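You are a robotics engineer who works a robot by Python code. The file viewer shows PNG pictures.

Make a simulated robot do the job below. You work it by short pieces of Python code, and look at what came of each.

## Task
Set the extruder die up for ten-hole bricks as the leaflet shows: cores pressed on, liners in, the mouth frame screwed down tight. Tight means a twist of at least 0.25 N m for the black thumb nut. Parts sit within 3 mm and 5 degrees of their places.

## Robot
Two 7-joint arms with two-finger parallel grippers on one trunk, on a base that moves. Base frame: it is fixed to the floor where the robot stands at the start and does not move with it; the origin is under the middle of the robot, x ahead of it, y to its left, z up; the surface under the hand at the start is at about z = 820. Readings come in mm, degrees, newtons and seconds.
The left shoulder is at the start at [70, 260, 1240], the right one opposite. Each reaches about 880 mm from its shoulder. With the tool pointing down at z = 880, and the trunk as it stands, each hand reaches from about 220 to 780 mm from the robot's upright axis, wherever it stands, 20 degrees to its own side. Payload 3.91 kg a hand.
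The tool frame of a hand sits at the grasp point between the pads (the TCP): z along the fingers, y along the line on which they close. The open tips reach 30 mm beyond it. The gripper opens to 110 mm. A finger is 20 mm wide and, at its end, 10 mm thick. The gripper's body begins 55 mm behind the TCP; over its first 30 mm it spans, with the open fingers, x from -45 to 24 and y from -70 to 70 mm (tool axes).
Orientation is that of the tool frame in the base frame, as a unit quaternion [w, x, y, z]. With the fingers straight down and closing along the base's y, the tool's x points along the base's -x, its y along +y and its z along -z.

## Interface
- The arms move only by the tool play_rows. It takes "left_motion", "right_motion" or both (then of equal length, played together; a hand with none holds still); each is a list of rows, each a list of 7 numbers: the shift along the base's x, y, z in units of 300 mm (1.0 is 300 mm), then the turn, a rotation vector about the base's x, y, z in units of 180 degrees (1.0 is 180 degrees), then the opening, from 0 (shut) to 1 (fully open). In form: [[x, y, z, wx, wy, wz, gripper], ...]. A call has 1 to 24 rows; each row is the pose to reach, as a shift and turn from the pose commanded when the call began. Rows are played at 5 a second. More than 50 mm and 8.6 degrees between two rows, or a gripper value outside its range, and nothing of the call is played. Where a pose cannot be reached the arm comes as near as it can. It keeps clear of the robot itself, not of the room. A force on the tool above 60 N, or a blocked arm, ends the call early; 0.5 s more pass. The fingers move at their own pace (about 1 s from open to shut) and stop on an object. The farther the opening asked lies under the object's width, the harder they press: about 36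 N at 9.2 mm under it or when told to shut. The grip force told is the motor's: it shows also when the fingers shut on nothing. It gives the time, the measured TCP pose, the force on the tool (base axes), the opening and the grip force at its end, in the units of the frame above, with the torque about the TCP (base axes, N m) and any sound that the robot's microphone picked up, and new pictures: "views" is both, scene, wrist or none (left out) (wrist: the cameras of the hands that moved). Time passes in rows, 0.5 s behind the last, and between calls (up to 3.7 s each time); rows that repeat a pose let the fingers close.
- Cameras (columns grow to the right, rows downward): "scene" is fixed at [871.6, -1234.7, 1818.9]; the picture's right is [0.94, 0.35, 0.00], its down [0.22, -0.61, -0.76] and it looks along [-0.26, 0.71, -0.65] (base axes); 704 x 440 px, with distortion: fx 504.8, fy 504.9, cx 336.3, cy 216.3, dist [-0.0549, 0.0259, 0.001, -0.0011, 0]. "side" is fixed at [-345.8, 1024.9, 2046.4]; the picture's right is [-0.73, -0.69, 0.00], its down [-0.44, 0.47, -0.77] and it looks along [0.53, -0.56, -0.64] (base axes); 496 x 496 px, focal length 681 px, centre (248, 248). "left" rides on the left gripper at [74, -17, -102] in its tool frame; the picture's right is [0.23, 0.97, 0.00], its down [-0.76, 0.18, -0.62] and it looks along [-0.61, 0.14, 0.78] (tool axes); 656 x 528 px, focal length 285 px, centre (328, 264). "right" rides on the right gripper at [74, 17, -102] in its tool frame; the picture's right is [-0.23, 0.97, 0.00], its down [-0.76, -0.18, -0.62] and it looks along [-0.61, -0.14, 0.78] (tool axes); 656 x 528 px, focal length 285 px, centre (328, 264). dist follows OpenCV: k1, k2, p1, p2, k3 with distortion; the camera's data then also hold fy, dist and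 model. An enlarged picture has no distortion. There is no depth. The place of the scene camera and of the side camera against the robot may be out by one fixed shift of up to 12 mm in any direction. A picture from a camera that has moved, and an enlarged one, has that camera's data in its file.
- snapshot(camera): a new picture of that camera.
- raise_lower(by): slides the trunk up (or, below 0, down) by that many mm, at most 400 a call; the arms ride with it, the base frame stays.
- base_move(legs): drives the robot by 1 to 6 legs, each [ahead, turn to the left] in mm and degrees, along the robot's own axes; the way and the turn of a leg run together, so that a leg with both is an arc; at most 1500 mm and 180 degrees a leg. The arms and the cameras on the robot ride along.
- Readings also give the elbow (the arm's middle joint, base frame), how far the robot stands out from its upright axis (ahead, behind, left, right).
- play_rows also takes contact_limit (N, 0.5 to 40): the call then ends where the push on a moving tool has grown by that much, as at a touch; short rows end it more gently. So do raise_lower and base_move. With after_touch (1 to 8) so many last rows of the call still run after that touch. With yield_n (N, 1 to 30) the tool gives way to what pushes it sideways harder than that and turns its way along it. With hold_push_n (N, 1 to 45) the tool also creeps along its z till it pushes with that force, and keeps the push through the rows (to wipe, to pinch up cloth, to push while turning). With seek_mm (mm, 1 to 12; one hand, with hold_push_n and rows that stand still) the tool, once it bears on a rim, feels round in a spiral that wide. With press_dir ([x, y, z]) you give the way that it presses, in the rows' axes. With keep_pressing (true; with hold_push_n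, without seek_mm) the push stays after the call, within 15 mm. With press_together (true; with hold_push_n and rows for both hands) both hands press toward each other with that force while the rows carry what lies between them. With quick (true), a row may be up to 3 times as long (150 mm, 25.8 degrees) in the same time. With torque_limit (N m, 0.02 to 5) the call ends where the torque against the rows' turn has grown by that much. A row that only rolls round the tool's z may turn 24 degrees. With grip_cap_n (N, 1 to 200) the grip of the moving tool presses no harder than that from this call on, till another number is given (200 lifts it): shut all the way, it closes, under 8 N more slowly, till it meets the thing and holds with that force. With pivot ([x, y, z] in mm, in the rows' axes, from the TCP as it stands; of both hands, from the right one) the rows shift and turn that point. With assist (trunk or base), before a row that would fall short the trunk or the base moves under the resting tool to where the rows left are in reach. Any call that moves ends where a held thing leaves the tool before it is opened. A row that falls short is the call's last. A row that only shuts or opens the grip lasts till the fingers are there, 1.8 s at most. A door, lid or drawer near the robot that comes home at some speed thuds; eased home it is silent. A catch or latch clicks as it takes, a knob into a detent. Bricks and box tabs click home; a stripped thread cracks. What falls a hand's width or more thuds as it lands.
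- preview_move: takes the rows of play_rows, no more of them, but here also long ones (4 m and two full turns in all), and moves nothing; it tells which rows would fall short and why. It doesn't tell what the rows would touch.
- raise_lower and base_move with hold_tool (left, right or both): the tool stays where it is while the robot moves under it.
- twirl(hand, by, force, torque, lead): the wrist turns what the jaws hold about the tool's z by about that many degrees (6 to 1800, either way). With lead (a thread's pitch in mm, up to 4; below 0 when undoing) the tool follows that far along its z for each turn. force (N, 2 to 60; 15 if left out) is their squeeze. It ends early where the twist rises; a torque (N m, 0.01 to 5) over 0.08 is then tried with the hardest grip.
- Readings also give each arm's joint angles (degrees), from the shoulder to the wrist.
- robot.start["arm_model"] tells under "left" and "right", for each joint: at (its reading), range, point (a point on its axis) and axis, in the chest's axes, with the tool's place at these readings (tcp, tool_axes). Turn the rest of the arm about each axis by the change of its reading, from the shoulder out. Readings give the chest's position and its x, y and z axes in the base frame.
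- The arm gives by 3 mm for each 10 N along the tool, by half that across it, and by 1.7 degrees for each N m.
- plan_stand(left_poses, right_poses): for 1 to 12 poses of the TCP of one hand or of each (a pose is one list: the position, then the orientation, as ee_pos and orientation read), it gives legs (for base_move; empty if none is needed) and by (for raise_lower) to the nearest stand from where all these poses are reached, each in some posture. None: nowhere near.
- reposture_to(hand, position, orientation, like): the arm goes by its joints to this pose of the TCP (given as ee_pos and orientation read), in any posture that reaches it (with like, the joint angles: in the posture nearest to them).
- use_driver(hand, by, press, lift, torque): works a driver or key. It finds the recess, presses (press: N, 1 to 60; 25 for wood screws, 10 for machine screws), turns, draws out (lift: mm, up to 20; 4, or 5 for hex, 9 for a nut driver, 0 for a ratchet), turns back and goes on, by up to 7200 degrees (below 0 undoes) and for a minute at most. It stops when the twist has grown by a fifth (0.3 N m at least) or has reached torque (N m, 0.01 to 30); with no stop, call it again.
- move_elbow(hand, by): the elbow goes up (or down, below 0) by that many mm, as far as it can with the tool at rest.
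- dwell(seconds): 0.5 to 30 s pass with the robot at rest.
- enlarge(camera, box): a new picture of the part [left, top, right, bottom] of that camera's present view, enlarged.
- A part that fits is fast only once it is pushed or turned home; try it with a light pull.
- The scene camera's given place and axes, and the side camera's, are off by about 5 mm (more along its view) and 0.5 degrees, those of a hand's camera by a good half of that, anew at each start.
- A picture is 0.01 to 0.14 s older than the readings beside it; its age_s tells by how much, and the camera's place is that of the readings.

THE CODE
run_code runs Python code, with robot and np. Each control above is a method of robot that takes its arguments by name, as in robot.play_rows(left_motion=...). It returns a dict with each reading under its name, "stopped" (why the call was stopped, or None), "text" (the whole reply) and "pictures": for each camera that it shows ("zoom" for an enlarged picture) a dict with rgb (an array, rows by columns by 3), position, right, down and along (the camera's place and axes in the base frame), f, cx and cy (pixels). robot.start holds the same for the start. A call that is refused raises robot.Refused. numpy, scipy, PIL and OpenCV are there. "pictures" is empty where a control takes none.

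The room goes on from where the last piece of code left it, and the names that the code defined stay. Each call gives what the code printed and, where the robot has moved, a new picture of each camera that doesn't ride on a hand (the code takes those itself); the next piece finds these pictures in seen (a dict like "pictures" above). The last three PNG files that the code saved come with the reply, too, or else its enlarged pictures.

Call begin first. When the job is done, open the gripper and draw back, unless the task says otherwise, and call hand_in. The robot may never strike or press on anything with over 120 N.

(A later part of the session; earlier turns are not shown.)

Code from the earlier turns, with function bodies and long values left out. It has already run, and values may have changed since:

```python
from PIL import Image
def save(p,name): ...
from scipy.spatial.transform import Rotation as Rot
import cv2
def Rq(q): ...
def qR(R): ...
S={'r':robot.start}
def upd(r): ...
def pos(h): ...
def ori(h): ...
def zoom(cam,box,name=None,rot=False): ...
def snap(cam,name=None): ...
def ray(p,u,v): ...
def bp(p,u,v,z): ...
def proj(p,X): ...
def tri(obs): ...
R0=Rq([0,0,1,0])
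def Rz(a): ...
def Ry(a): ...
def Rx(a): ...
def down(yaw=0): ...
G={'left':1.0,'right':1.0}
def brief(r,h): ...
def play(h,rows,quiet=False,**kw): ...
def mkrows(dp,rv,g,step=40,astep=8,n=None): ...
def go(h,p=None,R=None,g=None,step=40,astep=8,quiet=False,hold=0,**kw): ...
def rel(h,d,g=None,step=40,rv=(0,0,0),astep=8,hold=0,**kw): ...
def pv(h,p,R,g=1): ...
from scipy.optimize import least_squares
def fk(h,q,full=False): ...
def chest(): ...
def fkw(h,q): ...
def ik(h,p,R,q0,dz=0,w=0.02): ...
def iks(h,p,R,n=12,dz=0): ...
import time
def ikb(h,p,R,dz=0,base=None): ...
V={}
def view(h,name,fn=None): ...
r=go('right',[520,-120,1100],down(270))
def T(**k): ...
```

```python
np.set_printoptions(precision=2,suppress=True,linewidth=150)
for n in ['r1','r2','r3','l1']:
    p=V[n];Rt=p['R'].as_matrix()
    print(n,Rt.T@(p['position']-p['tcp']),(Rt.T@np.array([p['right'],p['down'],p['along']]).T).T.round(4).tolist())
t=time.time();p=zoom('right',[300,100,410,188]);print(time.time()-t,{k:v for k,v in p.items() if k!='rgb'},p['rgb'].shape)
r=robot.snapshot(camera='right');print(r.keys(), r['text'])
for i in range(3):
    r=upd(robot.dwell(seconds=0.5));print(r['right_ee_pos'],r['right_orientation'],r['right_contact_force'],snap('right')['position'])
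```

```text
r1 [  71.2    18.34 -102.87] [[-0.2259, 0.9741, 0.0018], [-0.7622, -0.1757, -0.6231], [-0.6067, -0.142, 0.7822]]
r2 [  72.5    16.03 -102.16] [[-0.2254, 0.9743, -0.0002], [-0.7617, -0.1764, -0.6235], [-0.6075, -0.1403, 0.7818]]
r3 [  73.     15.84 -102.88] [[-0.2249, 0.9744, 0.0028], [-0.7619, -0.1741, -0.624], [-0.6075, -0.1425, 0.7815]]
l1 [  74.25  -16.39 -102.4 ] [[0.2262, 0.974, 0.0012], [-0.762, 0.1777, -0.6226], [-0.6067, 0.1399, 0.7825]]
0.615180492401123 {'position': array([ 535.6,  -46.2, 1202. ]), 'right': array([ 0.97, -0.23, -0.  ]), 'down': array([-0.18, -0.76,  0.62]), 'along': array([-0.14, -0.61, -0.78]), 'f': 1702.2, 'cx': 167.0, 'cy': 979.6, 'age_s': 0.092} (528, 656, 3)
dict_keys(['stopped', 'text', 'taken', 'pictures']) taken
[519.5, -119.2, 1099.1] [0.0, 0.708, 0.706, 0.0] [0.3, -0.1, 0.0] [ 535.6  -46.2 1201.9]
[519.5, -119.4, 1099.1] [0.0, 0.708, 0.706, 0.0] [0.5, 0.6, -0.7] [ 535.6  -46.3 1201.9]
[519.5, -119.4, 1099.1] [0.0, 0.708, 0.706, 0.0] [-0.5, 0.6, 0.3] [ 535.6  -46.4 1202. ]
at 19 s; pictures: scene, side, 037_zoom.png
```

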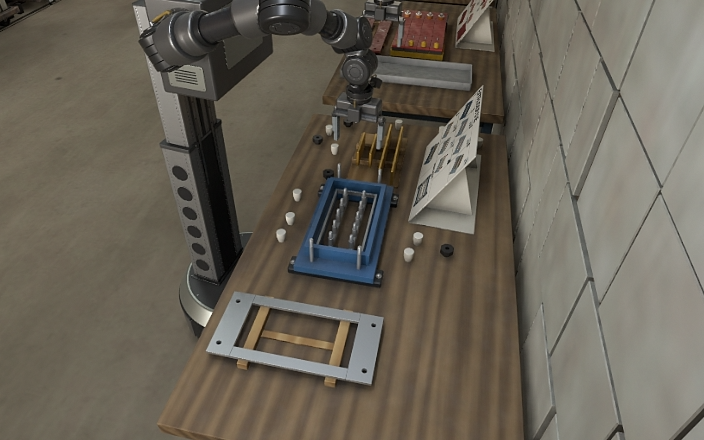

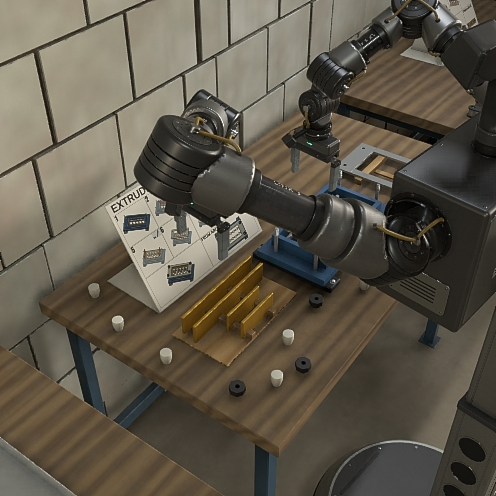

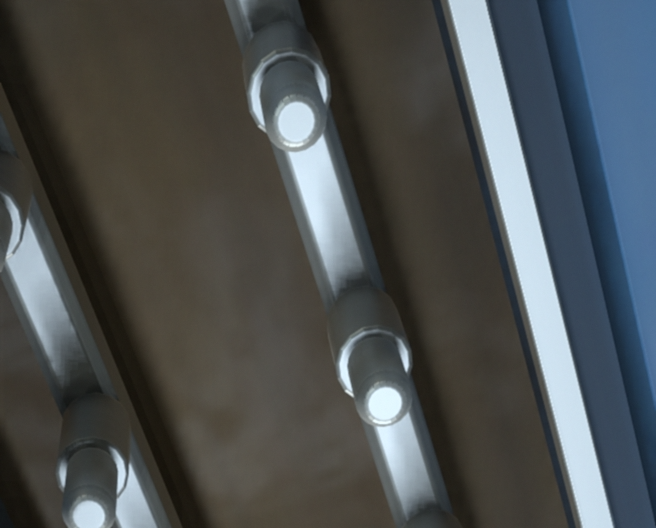

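```python
from scipy import ndimage as ndi
def rectify(p,X,half,res=0.1):
    n=int(2*half/res)+1; g=np.linspace(-half,half,n)
    xx,yy=np.meshgrid(g,g)
    P=np.stack([X[0]+xx,X[1]-yy,np.full_like(xx,X[2])],-1)
    uv=proj(p,P).astype(np.float32)-PIX
    return cv2.remap(p['rgb'],uv[...,0],uv[...,1],cv2.INTER_LINEAR,borderMode=cv2.BORDER_REPLICATE)
PIX=np.float32(0.5)
def findcircle(p,X,rad,srch=5,sign=1,res=None,dr=0.25,vis=None):
    res=res or max(0.08,rad/80); half=rad*(1+dr)+srch+2
    im=rectify(p,X,half,res); n=im.shape[0]; res=2*half/(n-1)
    g=np.sqrt(im.astype(np.float32).mean(2)); g=cv2.GaussianBlur(g,(0,0),max(1.0,0.2/res))
    gx=cv2.Sobel(g,cv2.CV_32F,1,0);gy=cv2.Sobel(g,cv2.CV_32F,0,1)
    th=np.linspace(0,2*np.pi,72,endpoint=False);c,s=np.cos(th),np.sin(th)
    def score(cx,cy,r):
        xs=cx[...,None]+r*c;ys=cy[...,None]+r*s
        a=-(ndi.map_coordinates(gx,[ys,xs],order=1)*c+ndi.map_coordinates(gy,[ys,xs],order=1)*s)
        a=np.abs(a) if sign==0 else a*sign
        return (np.sign(a)*np.sqrt(np.abs(a))).mean(-1)
    m=(n-1)/2; k=np.arange(-srch/res,srch/res+.1,2.); CX,CY=np.meshgrid(m+k,m+k); best=(-1e9,)
    for r in np.arange(rad*(1-dr),rad*(1+dr)+1e-6,2*res)/res:
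        sc_=score(CX,CY,r);i=np.unravel_index(sc_.argmax(),sc_.shape)
        if sc_[i]>best[0]: best=(sc_[i],CX[i],CY[i],r)
    from scipy.optimize import minimize
    o=minimize(lambda v:-score(np.array([v[0]]),np.array([v[1]]),v[2])[0],best[1:],method='Nelder-Mead',options=dict(initial_simplex=np.array(best[1:])+np.vstack([np.zeros(3),np.eye(3)]),xatol=.02))
    cx,cy,r=o.x
    Y=np.array([X[0]+(cx-m)*res,X[1]-(cy-m)*res,X[2]])
    if vis is not None:
        v=cv2.resize(im,(160,160));k=160/n;v=np.ascontiguousarray(v)
        for a in th[::3]: cv2.circle(v,(int((cx+r*np.cos(a))*k),int((cy+r*np.sin(a))*k)),1,(255,0,0),-1)
        vis.append(v)
    return Y,r*res,-o.fun
def montage(vs,name,cols=6):
    vs=list(vs)
    while len(vs)%cols: vs.append(np.zeros_like(vs[0]))
    Image.fromarray(np.vstack([np.hstack(vs[i:i+cols]) for i in range(0,len(vs),cols)])).save(name)
def zoomat(h,p,X,w=110):
    u,v=proj(p,X); hh=w*528/656
    l=int(np.clip(u-w/2,0,656-w));t=int(np.clip(v-hh/2,0,528-hh))
    return zoom(h,[l,t,l+w,t+round(hh)])
F0=np.array([540.3,-111.7,903]);N0=np.array([484.6,-119.9,903]);F4=np.array([568.2,-304.3,903]);N4=np.array([513.6,-311.8,903])
FE={}
for i in range(5):
    FE['F%d'%i]=(F0+(F4-F0)*i/4,3.0,1);FE['N%d'%i]=(N0+(N4-N0)*i/4,3.0,1)
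FE['c1']=(np.array([325.3,-120.2,848]),13.5,1);FE['c2']=(np.array([352.4,-231.2,848]),13.5,1)
FE['c4']=(np.array([727.2,-184.2,848]),13.5,1);FE['c5']=(np.array([719.2,-254.2,848]),13.5,1)
vis=[];p=snap('right')
for n,(X,rad,sg) in FE.items():
    z=zoomat('right',p,X); print(n,findcircle(z,X,rad,5,sg,vis=vis))
montage(vis,'a.png')
```

```text
F0 (array([ 541.57, -112.36,  903.  ]), np.float64(2.9208853005833912), np.float64(1.62569993770285))
N0 (array([ 484.31, -121.05,  903.  ]), np.float64(3.677528293828044), np.float64(1.5530015934698755))
F1 (array([ 548.53, -160.79,  903.  ]), np.float64(2.925088420717765), np.float64(1.6588853644544854))
N1 (array([ 491.53, -169.6 ,  903.  ]), np.float64(3.5282529743975233), np.float64(1.6891324673006585))
F2 (array([ 555.2 , -209.73,  903.  ]), np.float64(3.3109310552005664), np.float64(1.6027780668830274))
N2 (array([ 498.67, -218.09,  903.  ]), np.float64(3.439534973071963), np.float64(1.8631316182964908))
F3 (array([ 562.23, -258.4 ,  903.  ]), np.float64(3.38195357137221), np.float64(1.8402680008171994))
N3 (array([ 505.62, -266.72,  903.  ]), np.float64(3.511322053833705), np.float64(1.972580408613243))
F4 (array([ 569.15, -306.98,  903.  ]), np.float64(3.434593142232833), np.float64(1.6643400197592095))
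N4 (array([ 512.55, -315.28,  903.  ]), np.float64(3.4858640125296345), np.float64(1.6953626761202913))
c1 (array([ 323.64, -122.27,  848.  ]), np.float64(13.73023771670666), np.float64(2.3630341414307505))
c2 (array([ 350.69, -234.61,  848.  ]), np.float64(13.736286020687091), np.float64(2.400278098320261))
c4 (array([ 730.94, -185.98,  848.  ]), np.float64(13.674377645835909), np.float64(2.4159108396030646))
c5 (array([ 722.26, -257.98,  848.  ]), np.float64(13.678214662147353), np.float64(1.5882745412339747))
at 19 s; pictures: a.png
```

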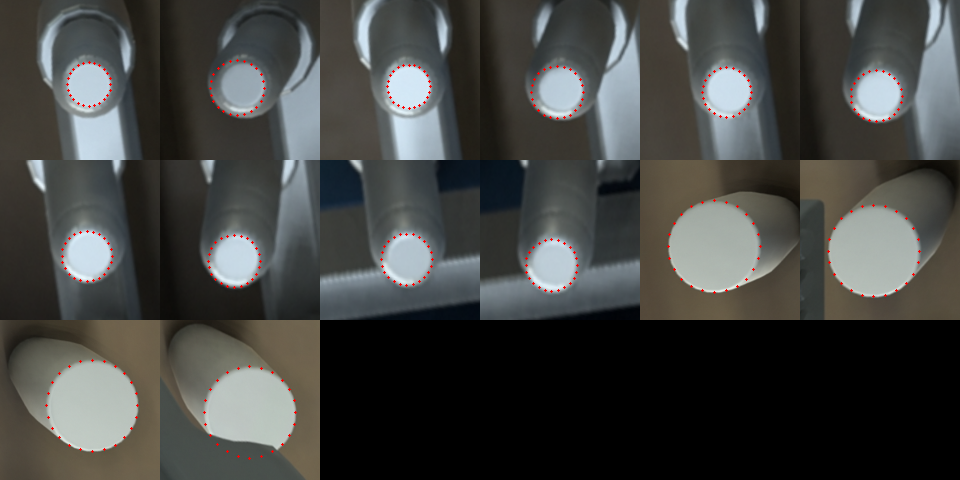

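```python
cum=np.zeros(3);log=[]
for d in [(0,0,0),(10,0,0),(0,10,0),(-10,0,0),(0,-10,0),(0,0,-10),(0,0,10),(20,0,0),(-20,0,0)]:
    r=rel('right',d,quiet=True,hold=2);cum+=d
    p=snap('right');o=[]
    for n in ['c1','c4']:
        X,rad,sg=FE[n];z=zoomat('right',p,X);o.append(findcircle(z,X,13.7,5,1,dr=0.02)[0][:2])
    Rt=ori('right').as_matrix()
    print('tcp-cmd',pos('right')-cum,'cam-cmd',p['position']-cum,'along',(p['along']*1000).round(1),'q',r['right_orientation'],'c1',o[0],'c4',o[1])
```

```text
tcp-cmd [ 519.5 -119.4 1099.1] cam-cmd [ 535.6  -46.3 1201.9] along [-144.4 -607.3 -781.3] q [0.0, 0.708, 0.706, 0.0] c1 [ 323.71 -122.15] c4 [ 730.9  -185.88]
tcp-cmd [ 520.4 -120.9 1099.5] cam-cmd [ 537.8  -45.5 1201.2] along [-144.1 -607.5 -781.3] q [0.0, 0.708, 0.706, -0.001] c1 [ 326.11 -121.3 ] c4 [ 732.58 -185.05]
tcp-cmd [ 520.  -121.2 1098.3] cam-cmd [ 536.2  -47.5 1200.9] along [-143.7 -607.1 -781.5] q [0.0, 0.708, 0.706, 0.0] c1 [ 325.49 -122.82] c4 [ 731.29 -187.64]
tcp-cmd [ 519.8 -120.9 1099.9] cam-cmd [ 535.3  -47.3 1201.9] along [-140.4 -606.4 -782.6] q [0.001, 0.708, 0.706, 0.001] c1 [ 325.75 -121.71] c4 [ 731.72 -186.05]
tcp-cmd [ 519.4 -120.3 1098.3] cam-cmd [ 536.8  -47.  1201.3] along [-143.3 -606.3 -782.2] q [0.0, 0.708, 0.706, 0.0] c1 [ 326.48 -122.57] c4 [ 732.42 -186.75]
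tcp-cmd [ 519.7 -120.1 1098.8] cam-cmd [ 536.5  -46.2 1202.7] along [-143.1 -606.9 -781.8] q [0.0, 0.708, 0.706, 0.0] c1 [ 324.64 -121.95] c4 [ 732.37 -185.98]
tcp-cmd [ 519.1 -120.6 1100. ] cam-cmd [ 535.6  -46.4 1202. ] along [-141.8 -605.5 -783.1] q [0.0, 0.708, 0.706, 0.0] c1 [ 325.79 -121.77] c4 [ 732.39 -185.88]
tcp-cmd [ 521.  -120.3 1100.3] cam-cmd [ 537.4  -47.2 1202. ] along [-145.4 -606.8 -781.5] q [0.0, 0.708, 0.706, 0.0] c1 [ 325.   -122.37] c4 [ 731.64 -186.61]
tcp-cmd [ 519.1 -119.5 1100.1] cam-cmd [ 537.   -45.4 1203.1] along [-142.7 -605.8 -782.7] q [0.0, 0.708, 0.706, 0.0] c1 [ 326.08 -120.96] c4 [ 725.61 -179.34]
at 26 s; pictures: scene, side, 092_zoom.png, 095_zoom.png, 096_zoom.png
```

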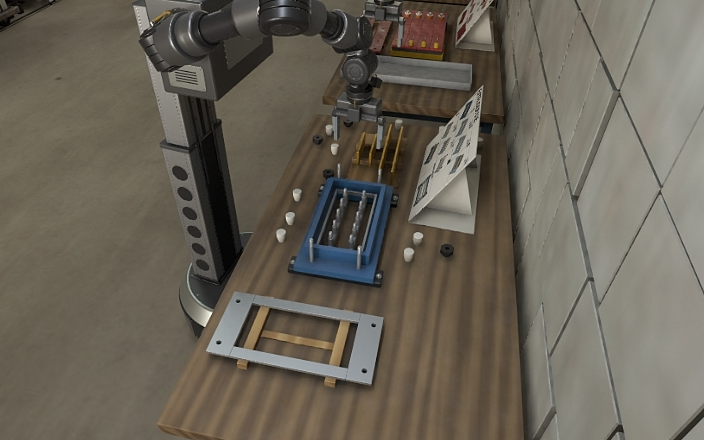

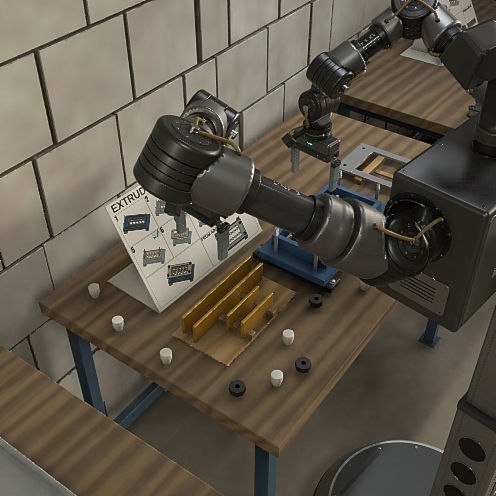

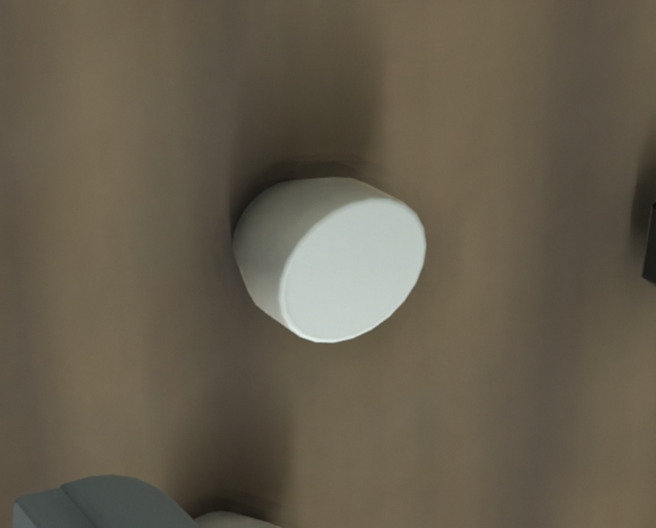

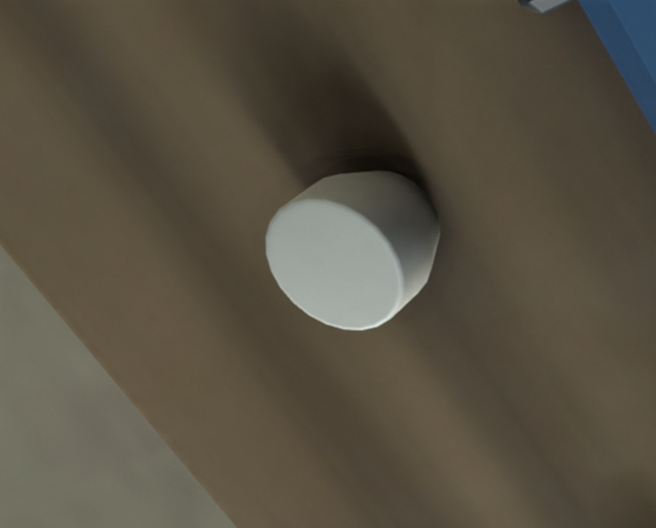

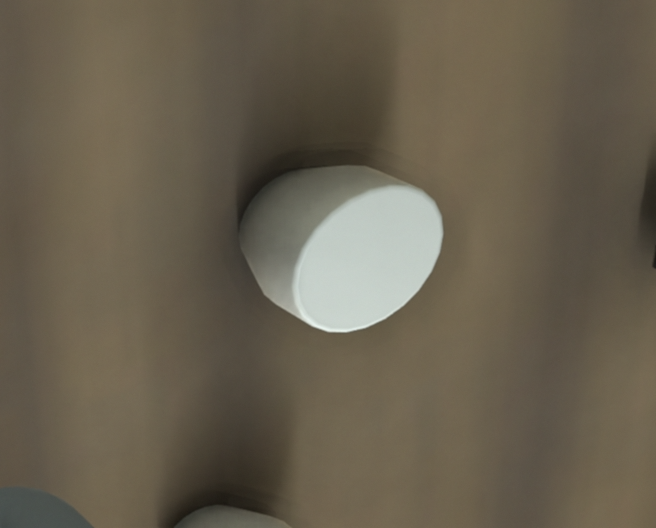

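```python
NOM={'right':(np.array([74,17,-102.]),np.array([[-0.2271,0.9738,0],[-0.7621,-0.1777,-0.6226],[-0.6063,-0.1414,0.7825]]).T),
     'left':(np.array([74,-17,-102.]),np.array([[0.2271,0.9738,0],[-0.7621,0.1777,-0.6226],[-0.6063,0.1414,0.7825]]).T)}
NOM={h:(t_,Rot.from_matrix(M)) for h,(t_,M) in NOM.items()}
HE={h:np.zeros(6) for h in NOM}
def he(h,x=None):
    x=HE[h] if x is None else x
    return NOM[h][0]+x[:3],Rot.from_rotvec(np.radians(x[3:6]))*NOM[h][1]
E={h:dict(p=np.array(S['r'][h+'_ee_pos'],float),R=Rq(S['r'][h+'_orientation']),vp=.4,vr=.005,cam=False) for h in NOM}
def pos(h): return E[h]['p'].copy()
def ori(h): return E[h]['R']
def fuse(h,p,R,sp,sr):
    e=E[h];d=p-e['p'];w=(R*e['R'].inv()).as_rotvec()
    if np.abs(d).max()>4*np.sqrt(sp**2+e['vp']): e['vp']=25
    if np.degrees(np.abs(w)).max()>4.5*np.sqrt(sr**2+e['vr']): e['vr']=4
    k=e['vp']/(e['vp']+sp**2);e['p']=e['p']+k*d;e['vp']*=1-k
    k=e['vr']/(e['vr']+sr**2);e['R']=Rot.from_rotvec(k*w)*e['R'];e['vr']*=1-k
def reset(h,r):
    E[h].update(p=np.array(r[h+'_ee_pos'],float),R=Rq(r[h+'_orientation']),vp=.5,vr=.006,cam=False)
def other(h): return 'left' if h=='right' else 'right'
def extra(r):
    return [l for l in r['text'].split('\n') if not any(l.startswith(k) for k in ['time_s','left_','right_','trunk travel','robot x','stands out','chest ','left joints allow','right joints allow'])]
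def brief(r,h):
    e=(ori(h)*R0.inv()).as_euler('xyz',degrees=True)
    print(h[0],'t',r['time_s'],'est',pos(h).round(1),'rd',np.array(r[h+'_ee_pos']),'rpy',e.round(1),'F',np.array(r[h+'_contact_force']),'T',r[h+'_wrist_torque'],'w',r[h+'_width'],'gf',r[h+'_finger_force'],'stop',r['stopped'],extra(r))
def play(h,rows,quiet=False,**kw):
    r=upd(robot.play_rows(**{h+'_motion':[[float(x) for x in row] for row in rows]},**kw))
    G[h]=float(rows[-1][6]);e=E[h];row=np.array(rows[-1],float)
    special=r['stopped'] or any(k in kw for k in ['hold_push_n','yield_n','pivot','assist']) or 'out of reach' in r['text']
    if special: reset(h,r)
    else:
        d=row[:3]*300;w=row[3:6]*180
        e['p']=e['p']+d;e['R']=Rot.from_rotvec(np.radians(w))*e['R']
        mv=np.linalg.norm(d)+np.linalg.norm(w)
        if mv>0.5:
            e['vp']+=0.01+(0.001*np.linalg.norm(d))**2+(0.002*np.linalg.norm(w))**2;e['vr']+=1e-4+(0.0002*mv)**2;e['cam']=False
            fuse(h,np.array(r[h+'_ee_pos']),Rq(r[h+'_orientation']),.65,.08)
    if not quiet or r['stopped'] or extra(r): brief(r,h)
    return r
def fix(h,p,x=None):
    t_,Rc=he(h,x);p=dict(p)
    if 'tcp' not in p: p['tcp']=pos(h);p['R']=ori(h);p['h']=h
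    M=(p['R']*Rc).as_matrix();p['position']=p['tcp']+p['R'].apply(t_);p['right'],p['down'],p['along']=M.T
    return p
def camfuse(h,p):
    if not E[h]['cam']:
        Rc=Rot.from_matrix(np.array([p['right'],p['down'],p['along']]).T);Rt=Rc*NOM[h][1].inv()
        fuse(h,np.array(p['position'])-ori(h).apply(NOM[h][0]),Rt,.75,.09);E[h]['cam']=True
def snap(cam,name=None,rot=False):
    p=robot.snapshot(camera=cam)['pictures'][cam]
    if name: Image.fromarray(p['rgb'][::-1,::-1] if rot else p['rgb']).save(name)
    if cam in NOM: camfuse(cam,p);p=fix(cam,p)
    return p
def zoom(cam,box,name=None,rot=False):
    p=robot.enlarge(camera=cam,box=[int(b) for b in box])['pictures']['zoom']
    if name: Image.fromarray(p['rgb'][::-1,::-1] if rot else p['rgb']).save(name)
    if cam in NOM: camfuse(cam,p);p=fix(cam,p)
    return p
# mask of the picture that is free of the gripper (open fingers)
def free(h,u,v,m=12):
    if h=='left': u=656-u
    if u<m or u>656-m or v<m: return False
    poly=np.array([[0,0],[656,0],[656,300],[600,270],[510,200],[455,168],[437,180],[440,225],[490,290],[190,335],[242,255],[222,220],[200,228],[110,340],[0,400]],np.float32)
    return cv2.pointPolygonTest(poly,(float(u),float(v)),True)>m
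FE={n:(X,(2.85 if n[0] in 'FN' else 13.7),1) for n,(X,_,_) in FE.items()}
FE['c3']=(np.array([360,-308,848.]),13.7,1)
FE['n1']=(np.array([815.7,-197.9,838.5]),4.5,-1)
OBS=[]
def observe(h,names,tag,vis=None,srch=5):
    p=snap(h)
    for n in names:
        X,rad,sg=FE[n];u,v=proj(p,X);d=np.linalg.norm(X-p['position'])
        if not free(h,u,v,max(8,rad*285/d+4)) or (p['position'][2]-X[2])/d<0.6: continue
        z=zoomat(h,p,X,w=int(np.clip(2*(rad+srch+6)*285/d*1.6,100,400)))
        Y,r_,s=findcircle(z,X,rad,srch,sg,dr=0.04 if sg>0 else 0.2,vis=vis)
        o=z['position'];dd=(z['R']*he(h)[1]).inv().apply(Y-o)
        OBS.append(dict(h=h,n=n,tag=tag,xy=dd[:2]/dd[2],tcp=z['tcp'],R=z['R'],r=r_,s=s,Y=Y))
    return p
vis=[]
for i,(P,yaw) in enumerate([([520,-130,1080],270),([540,-230,1010],270),([470,-260,1020],225),([500,-200,1020],180),([400,-200,1000],180),([540,-200,1020],135),([520,-170,1020],90),([620,-200,1050],90)]):
    go('right',P,down(yaw),hold=1);observe('right',list(FE),'A%d'%i,vis)
montage(vis,'a.png',12);print(len(OBS))
```

```text
r t 27.2 est [ 519.9 -130.6 1080.2] rd [ 519.8 -131.3 1080.5] rpy [  0.    0.  -90.1] F [ 0.9 -0.1  0.6] T [0.01, -0.01, -0.01] w 110.2 gf 0.1 stop None []
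r t 28.8 est [ 540.  -230.4 1009.7] rd [ 540.1 -231.2 1009.1] rpy [  0.   0. -90.] F [0.1 0.3 0.2] T [0.01, -0.04, 0.03] w 110.2 gf 0.1 stop None []
r t 30.6 est [ 470.2 -260.  1019.7] rd [ 470.8 -260.1 1018.9] rpy [   0.4    0.2 -134.8] F [ 0.4  0.5 -0.4] T [0.0, 0.03, 0.02] w 110.2 gf 0.1 stop None []
r t 32.3 est [ 500.2 -200.2 1020.2] rd [ 501.2 -200.9 1021.1] rpy [  -0.   -0. -180.] F [ 0.1 -0.5 -0.1] T [0.01, -0.03, -0.01] w 110.2 gf 0.0 stop None []
r t 33.4 est [ 399.9 -199.8 1000. ] rd [ 399.5 -199.1 1000. ] rpy [  -0.    0. -180.] F [-0.7  0.2  0.9] T [0.0, 0.03, 0.02] w 110.2 gf 0.1 stop None []
r t 34.9 est [ 539.9 -200.1 1020.2] rd [ 539.6 -200.5 1020.8] rpy [ -0.1  -0.  134.9] F [-0.1 -0.1  0.1] T [0.04, 0.01, 0.01] w 110.2 gf 0.1 stop None []
r t 36.6 est [ 520.1 -169.7 1019.9] rd [ 520.6 -168.5 1019.7] rpy [-0.1  0.1 90. ] F [-0.5  0.   0. ] T [0.01, 0.0, 0.01] w 110.2 gf 0.0 stop None []
r t 37.8 est [ 620.2 -199.6 1050.1] rd [ 621.2 -197.9 1050.8] rpy [-0.   0.1 90. ] F [0.2 0.3 0.4] T [-0.02, -0.04, 0.0] w 110.2 gf 0.0 stop None []
83
at 38 s; pictures: scene, side, a.png
```

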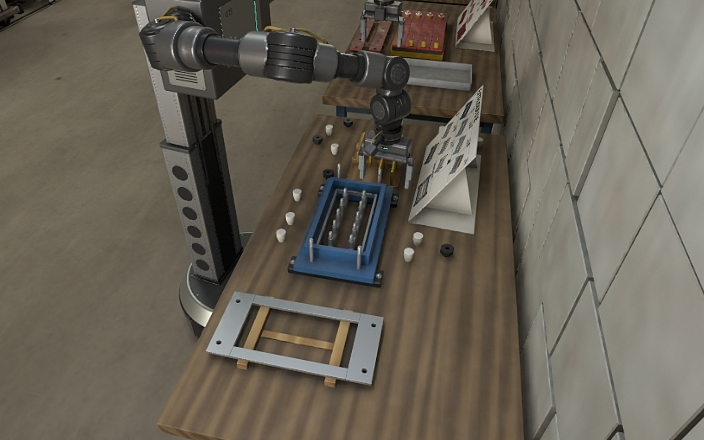

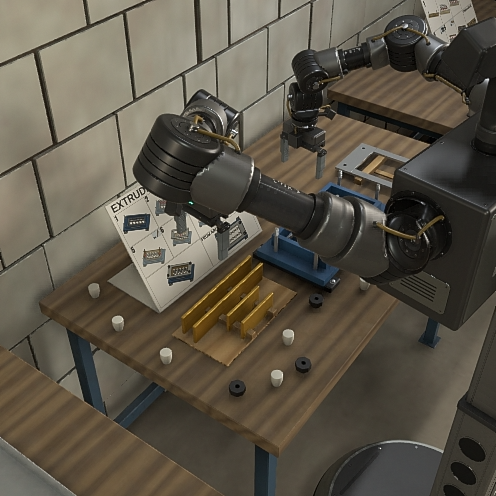

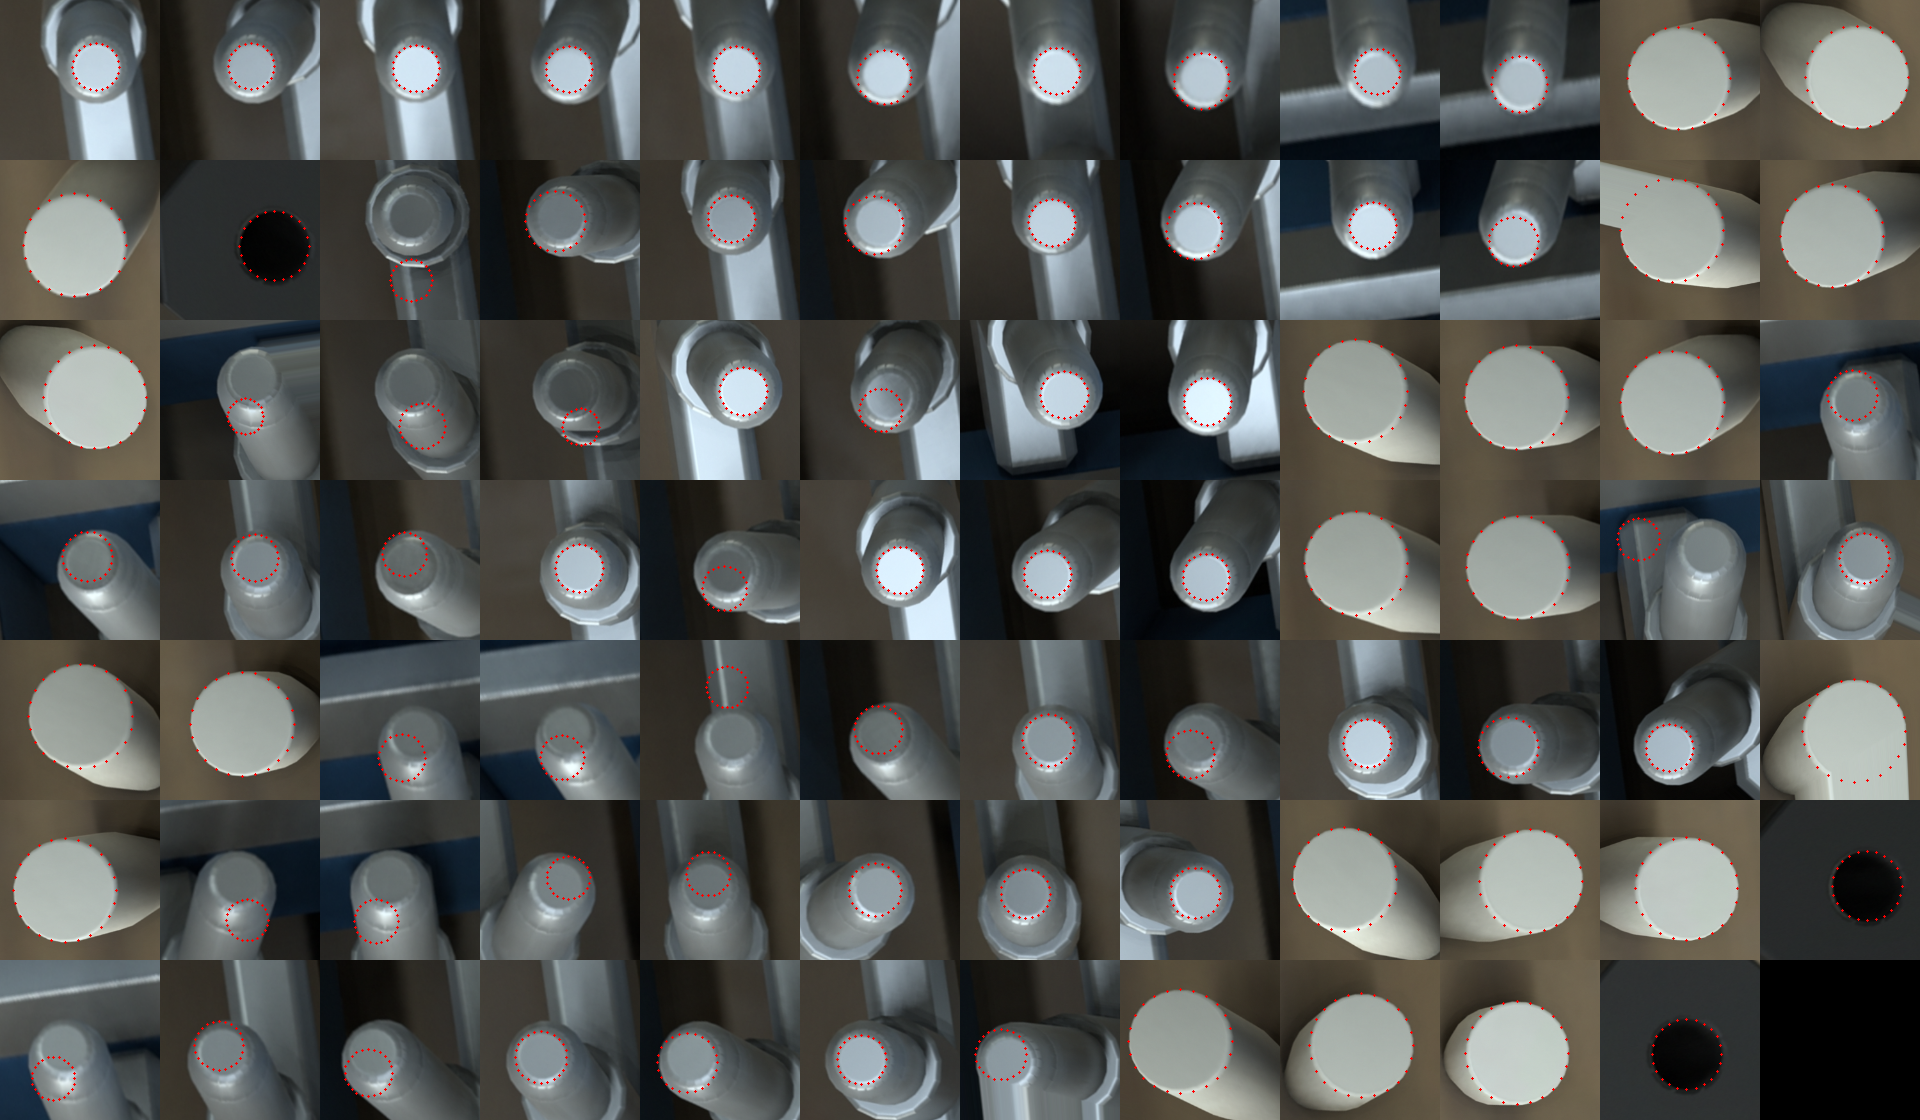

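```python
def good(o):
    if o['n'][0] in 'FN': return o['s']>1.35 and 2.7<o['r']<3.1
    return o['s']>0.9
print([(o['n'],round(o['s'],1),round(o['r'],2)) for o in OBS])
def grid(g):
    c,s=np.cos(np.radians(g[3])),np.sin(np.radians(g[3]));out={}
    for i in range(5):
        for k,sx in (('F',1),('N',-1)):
            a,b=sx*g[4]/2,(2-i)*g[5];out[k+str(i)]=np.array([g[0]+c*a-s*b,g[1]+s*a+c*b,g[2]])
    return out
GRID=np.array([526.5,-213,903,8.2,57,49.])
def BA(obs,hands=('right',),verbose=True):
    names=sorted({o['n'] for o in obs if o['n'][0] not in 'FN'});tags=sorted({o['tag'] for o in obs})
    nh=len(hands)
    x0=np.r_[np.concatenate([HE[h] for h in hands]),GRID,np.concatenate([FE[n][0] for n in names]),np.zeros(6*len(tags))]
    def unpack(x):
        H={h:x[6*i:6*i+6] for i,h in enumerate(hands)};k=6*nh;g=x[k:k+6];k+=6
        P=grid(g);P.update({n:x[k+3*i:k+3*i+3] for i,n in enumerate(names)});k+=3*len(names)
        return H,g,P,{t_:x[k+6*i:k+6*i+6] for i,t_ in enumerate(tags)}
    def f(x,raw=False):
        H,g,P,D=unpack(x);res=[];C={}
        for o in obs:
            if o['tag'] not in C:
                t_,Rc=he(o['h'],H.get(o['h']));d=D[o['tag']];Rt=Rot.from_rotvec(np.radians(d[3:]))*o['R']
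                C[o['tag']]=(o['tcp']+d[:3]+Rt.apply(t_),(Rt*Rc).as_matrix())
            c,M=C[o['tag']];v=M.T@(P[o['n']]-c);res.append((v[:2]/v[2]-o['xy'])*v[2])
        if raw: return np.array(res)
        r=np.concatenate(res)/0.15; r=np.sign(r)*np.sqrt(2*4*(np.sqrt(1+r*r/4)-1))
        return np.r_[r,np.concatenate([np.r_[d[:3]/.35,d[3:]/.05] for d in D.values()]),np.concatenate([np.r_[v[:3]/3,v[3:]/.4] for v in H.values()]),(x-x0)[6*nh:6*nh+6+3*len(names)]/30]
    s=least_squares(f,x0);H,g,P,D=unpack(s.x);res=f(s.x,True)
    sd=np.sqrt(np.diag(np.linalg.inv(s.jac.T@s.jac)))
    if verbose:
        print('HE',H,'sd',sd[:6*nh]);print('grid',g,sd[6*nh:6*nh+6]);print({n:P[n] for n in names});print('rms',np.sqrt((res**2).mean()),'bad',[(o['tag'],o['n'],r) for o,r in zip(obs,res) if np.abs(r).max()>.5])
        for t_ in tags: print(t_,D[t_])
    return H,g,P
H,g,P=BA([o for o in OBS if good(o)])
```

```text
[('F0', np.float64(1.6), np.float64(2.93)), ('N0', np.float64(1.2), np.float64(2.9)), ('F1', np.float64(1.7), np.float64(2.91)), ('N1', np.float64(1.5), np.float64(2.87)), ('F2', np.float64(1.5), np.float64(2.92)), ('N2', np.float64(1.9), np.float64(3.38)), ('F3', np.float64(1.4), np.float64(2.89)), ('N3', np.float64(2.0), np.float64(3.49)), ('F4', np.float64(1.1), np.float64(2.84)), ('N4', np.float64(1.7), np.float64(3.47)), ('c1', np.float64(2.4), np.float64(13.69)), ('c4', np.float64(2.5), np.float64(13.65)), ('c3', np.float64(2.4), np.float64(13.7)), ('n1', np.float64(1.9), np.float64(5.39)), ('F1', np.float64(0.9), np.float64(2.57)), ('N1', np.float64(1.6), np.float64(3.74)), ('F2', np.float64(1.2), np.float64(2.94)), ('N2', np.float64(1.8), np.float64(3.66)), ('F3', np.float64(1.7), np.float64(2.93)), ('N3', np.float64(2.0), np.float64(3.52)), ('F4', np.float64(1.5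), np.float64(2.92)), ('N4', np.float64(1.6), np.float64(3.07)), ('c1', np.float64(1.8), np.float64(13.8)), ('c2', np.float64(2.5), np.float64(13.77)), ('c5', np.float64(2.5), np.float64(13.74)), ('N0', np.float64(1.1), np.float64(2.23)), ('N1', np.float64(0.9), np.float64(2.84)), ('N2', np.float64(1.0), np.float64(2.31)), ('F3', np.float64(1.7), np.float64(2.98)), ('N3', np.float64(1.1), np.float64(2.67)), ('F4', np.float64(1.6), np.float64(2.97)), ('N4', np.float64(1.7), np.float64(2.94)), ('c1', np.float64(2.3), np.float64(13.86)), ('c2', np.float64(2.4), np.float64(13.82)), ('c3', np.float64(2.4), np.float64(13.82)), ('F0', np.float64(0.9), np.float64(3.11)), ('N0', np.float64(1.2), np.float64(3.1)), ('F1', np.float64(0.7), np.float64(2.94)), ('N1', np.float64(0.8), np.float64(2.74)), ('F2', np.float64(1.4), np.float64(2.99)), ('N2', np.float64(0.9), np.float64(2.79)), ('F3', np.float64(1.8), np.float64(2.93)), ('N3', np.float64(1.4), np.float64(2.94)), ('N4', np.float64(1.4), np.float64(2.91)), ('c1', np.float64(2.2), np.float64(13.8)), ('c2', np.float64(2.3), np.float64(13.75)), ('N0', np.float64(1.0), np.float64(2.62)), ('N1', np.float64(1.1), np.float64(3.14)), ('c1', np.float64(2.2), np.float64(13.92)), ('c2', np.float64(2.5), np.float64(13.85)), ('F0', np.float64(0.7), np.float64(2.93)), ('N0', np.float64(0.9), np.float64(2.75)), ('F1', np.float64(0.7), np.float64(2.56)), ('N1', np.float64(1.0), np.float64(2.99)), ('F2', np.float64(1.3), np.float64(3.21)), ('N2', np.float64(1.1), np.float64(3.0)), ('F3', np.float64(1.6), np.float64(2.98)), ('N3', np.float64(1.8), np.float64(3.75)), ('N4', np.float64(1.4), np.float64(2.96)), ('c4', np.float64(1.7), np.float64(13.73)), ('c3', np.float64(2.5), np.float64(13.76)), ('F0', np.float64(0.8), np.float64(2.6)), ('N0', np.float64(1.1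), np.float64(2.72)), ('F1', np.float64(0.8), np.float64(2.68)), ('N1', np.float64(0.7), np.float64(2.74)), ('F2', np.float64(1.3), np.float64(3.28)), ('N2', np.float64(1.1), np.float64(3.08)), ('F3', np.float64(1.5), np.float64(3.16)), ('c1', np.float64(2.3), np.float64(13.86)), ('c4', np.float64(2.3), np.float64(13.77)), ('c5', np.float64(2.4), np.float64(13.71)), ('n1', np.float64(1.7), np.float64(5.4)), ('F0', np.float64(0.8), np.float64(2.68)), ('F1', np.float64(0.8), np.float64(3.04)), ('N1', np.float64(1.0), np.float64(2.94)), ('F2', np.float64(1.3), np.float64(3.22)), ('N2', np.float64(1.7), np.float64(3.73)), ('F3', np.float64(1.4), np.float64(3.05)), ('N3', np.float64(1.1), np.float64(3.17)), ('c1', np.float64(2.2), np.float64(13.8)), ('c4', np.float64(2.4), np.float64(13.77)), ('c5', np.float64(2.6), np.float64(13.75)), ('n1', np.float64(1.7), np.float64(5.43))]
HE {'right': array([-3.37, -1.42,  0.46, -0.03,  0.18,  0.3 ])} sd [0.33 0.23 2.89 0.03 0.07 0.12]
grid [ 526.32 -211.73  905.19    7.91   56.46   48.29] [0.17 0.16 2.93 0.12 0.15 0.11]
{'c1': array([ 327.52, -120.04,  853.28]), 'c2': array([ 353.25, -230.19,  852.69]), 'c3': array([ 359.81, -306.01,  853.63]), 'c4': array([ 727.6 , -185.24,  852.  ]), 'c5': array([ 718.64, -255.91,  851.67]), 'n1': array([ 814.11, -200.04,  844.27])}
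rms 0.12635152542480865 bad [('A1', 'N4', array([ 0.02, -0.83]))]
A0 [ 0.13  0.07  0.21 -0.02 -0.01  0.01]
A1 [ 0.02 -0.24 -0.15  0.01  0.   -0.06]
A2 [ 0.07  0.2  -0.53  0.01 -0.03 -0.04]
A3 [ 0.09  0.1   0.62  0.03  0.04 -0.08]
A4 [ 0.09 -0.09 -0.3  -0.02 -0.01 -0.  ]
A5 [-0.56  0.4   0.13  0.04  0.02  0.15]
A6 [ 0.01 -0.58 -0.21 -0.03 -0.01 -0.06]
A7 [ 0.16  0.14  0.23 -0.02  0.02  0.07]
at 38 s; pictures: none, as the robot has not moved
```

```python
HE.update(H);GRID=g
for n in P: FE[n]=(P[n],)+FE[n][1:]
FE['n1']=(FE['n1'][0],5.4,-1)
vis=[]
for i,(P_,R_) in enumerate([([540,-220,1030],Rx(-25)*down(90)),([480,-220,1030],Ry(-25)*down(135)),([450,-220,1030],Ry(22)*down(180)),([480,-200,1030],Rx(20)*down(225)),([520,-230,1030],Rx(-20)*down(270)),([520,-200,1030],Ry(-20)*down(270))]):
    r=go('right',P_,R_,hold=1);print(r['right_joint angles']);observe('right',list(FE),'B%d'%i,vis,srch=3)
montage(vis,'a.png',12);print(len(OBS))
H,g,P=BA([o for o in OBS if good(o)])
```

```text
r t 39.2 est [ 539.9 -220.4 1029.8] rd [ 539.6 -222.4 1028.7] rpy [ 0.1 25.  90.1] F [-0.8 -0.1  0.5] T [-0.03, 0.01, 0.01] w 110.2 gf 0.1 stop None []
[104.0, 6.4, -130.6, 90.3, -76.1, 9.9, 78.2]
r t 41.5 est [ 479.8 -219.9 1029.9] rd [ 478.7 -219.2 1029.4] rpy [-18.2  17.4 132.2] F [ 0.2 -0.2  0. ] T [-0.02, -0.03, -0.03] w 110.2 gf 0.0 stop None []
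[102.7, 28.6, -123.8, 128.7, -63.9, -32.6, 50.8]
r t 43.9 est [ 450.9 -224.  1030.3] rd [ 450.9 -224.1 1030.3] rpy [  -0.  -22. -180.] F [ 0.  -0.6 -0.3] T [0.0, 0.0, -0.02] w 110.2 gf 0.0 stop None []
[103.2, 24.3, -125.2, 100.6, -65.3, 27.8, -17.6]
r t 46.1 est [ 480.7 -199.4 1030.1] rd [ 481.8 -198.5 1030.2] rpy [ -14.4   14.  -136.7] F [0.  0.9 0.6] T [-0.01, 0.0, -0.01] w 110.2 gf 0.0 stop None []
[103.9, 38.2, -123.8, 113.3, -43.9, 6.4, -62.2]
r t 48.4 est [ 520.1 -230.3 1030. ] rd [ 520.3 -231.  1030. ] rpy [  0.  -19.9 -90.1] F [-1.   0.  -0.7] T [0.0, -0.01, -0.02] w 110.2 gf 0.1 stop None []
[106.4, 11.5, -131.0, 98.4, -70.7, 8.5, -98.4]
r t 49.6 est [ 519.6 -200.2 1030.1] rd [ 518.2 -200.9 1030.4] rpy [ 20.  -0. -90.] F [ 0.3 -0.7 -0.4] T [-0.02, -0.01, -0.03] w 110.2 gf 0.0 stop None []
[104.8, 25.6, -123.4, 117.2, -59.6, -19.9, -92.2]
144
HE {'right': array([-3.08, -1.49,  2.83, -0.  ,  0.16,  0.02])} sd [0.23 0.16 0.45 0.02 0.04 0.07]
grid [ 526.56 -211.32  903.47    8.17   56.31   48.2 ] [0.12 0.12 0.53 0.07 0.13 0.1 ]
{'c1': array([ 327.63, -120.81,  851.41]), 'c2': array([ 354.32, -230.52,  851.38]), 'c3': array([ 360.75, -306.4 ,  851.74]), 'c4': array([ 727.25, -183.77,  850.53]), 'c5': array([ 718.57, -254.47,  850.17]), 'n1': array([ 813.64, -198.17,  842.96])}
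rms 0.13142415317405884 bad [('A1', 'N4', array([-0.01, -0.81])), ('B4', 'N4', array([-0.  , -0.82]))]
A0 [-0.23  0.01  0.3  -0.01 -0.04  0.01]
A1 [ 0.08 -0.11 -0.09  0.02 -0.03 -0.07]
A2 [ 0.26  0.28 -0.56  0.01 -0.05 -0.05]
A3 [-0.04  0.45  0.6   0.04  0.03 -0.08]
A4 [ 0.22 -0.16 -0.39 -0.01 -0.02  0.01]
A5 [-0.58  1.05  0.32  0.06  0.01  0.18]
A6 [ 0.07 -0.09 -0.09 -0.   -0.04 -0.05]
A7 [ 0.17  1.06  0.33  0.04 -0.    0.08]
B0 [-0.37 -0.46 -0.3  -0.    0.05  0.03]
B1 [ 0.2  -1.63  0.36 -0.09 -0.03 -0.14]
B2 [ 0.08 -0.1  -0.03  0.01 -0.    0.03]
B3 [ 0.17  0.25  0.36 -0.    0.01  0.01]
B4 [ 0.51  0.3  -0.15  0.04 -0.06 -0.01]
B5 [-0.54 -0.85 -0.64 -0.09  0.18 -0.03]
at 50 s; pictures: scene, side, a.png
```

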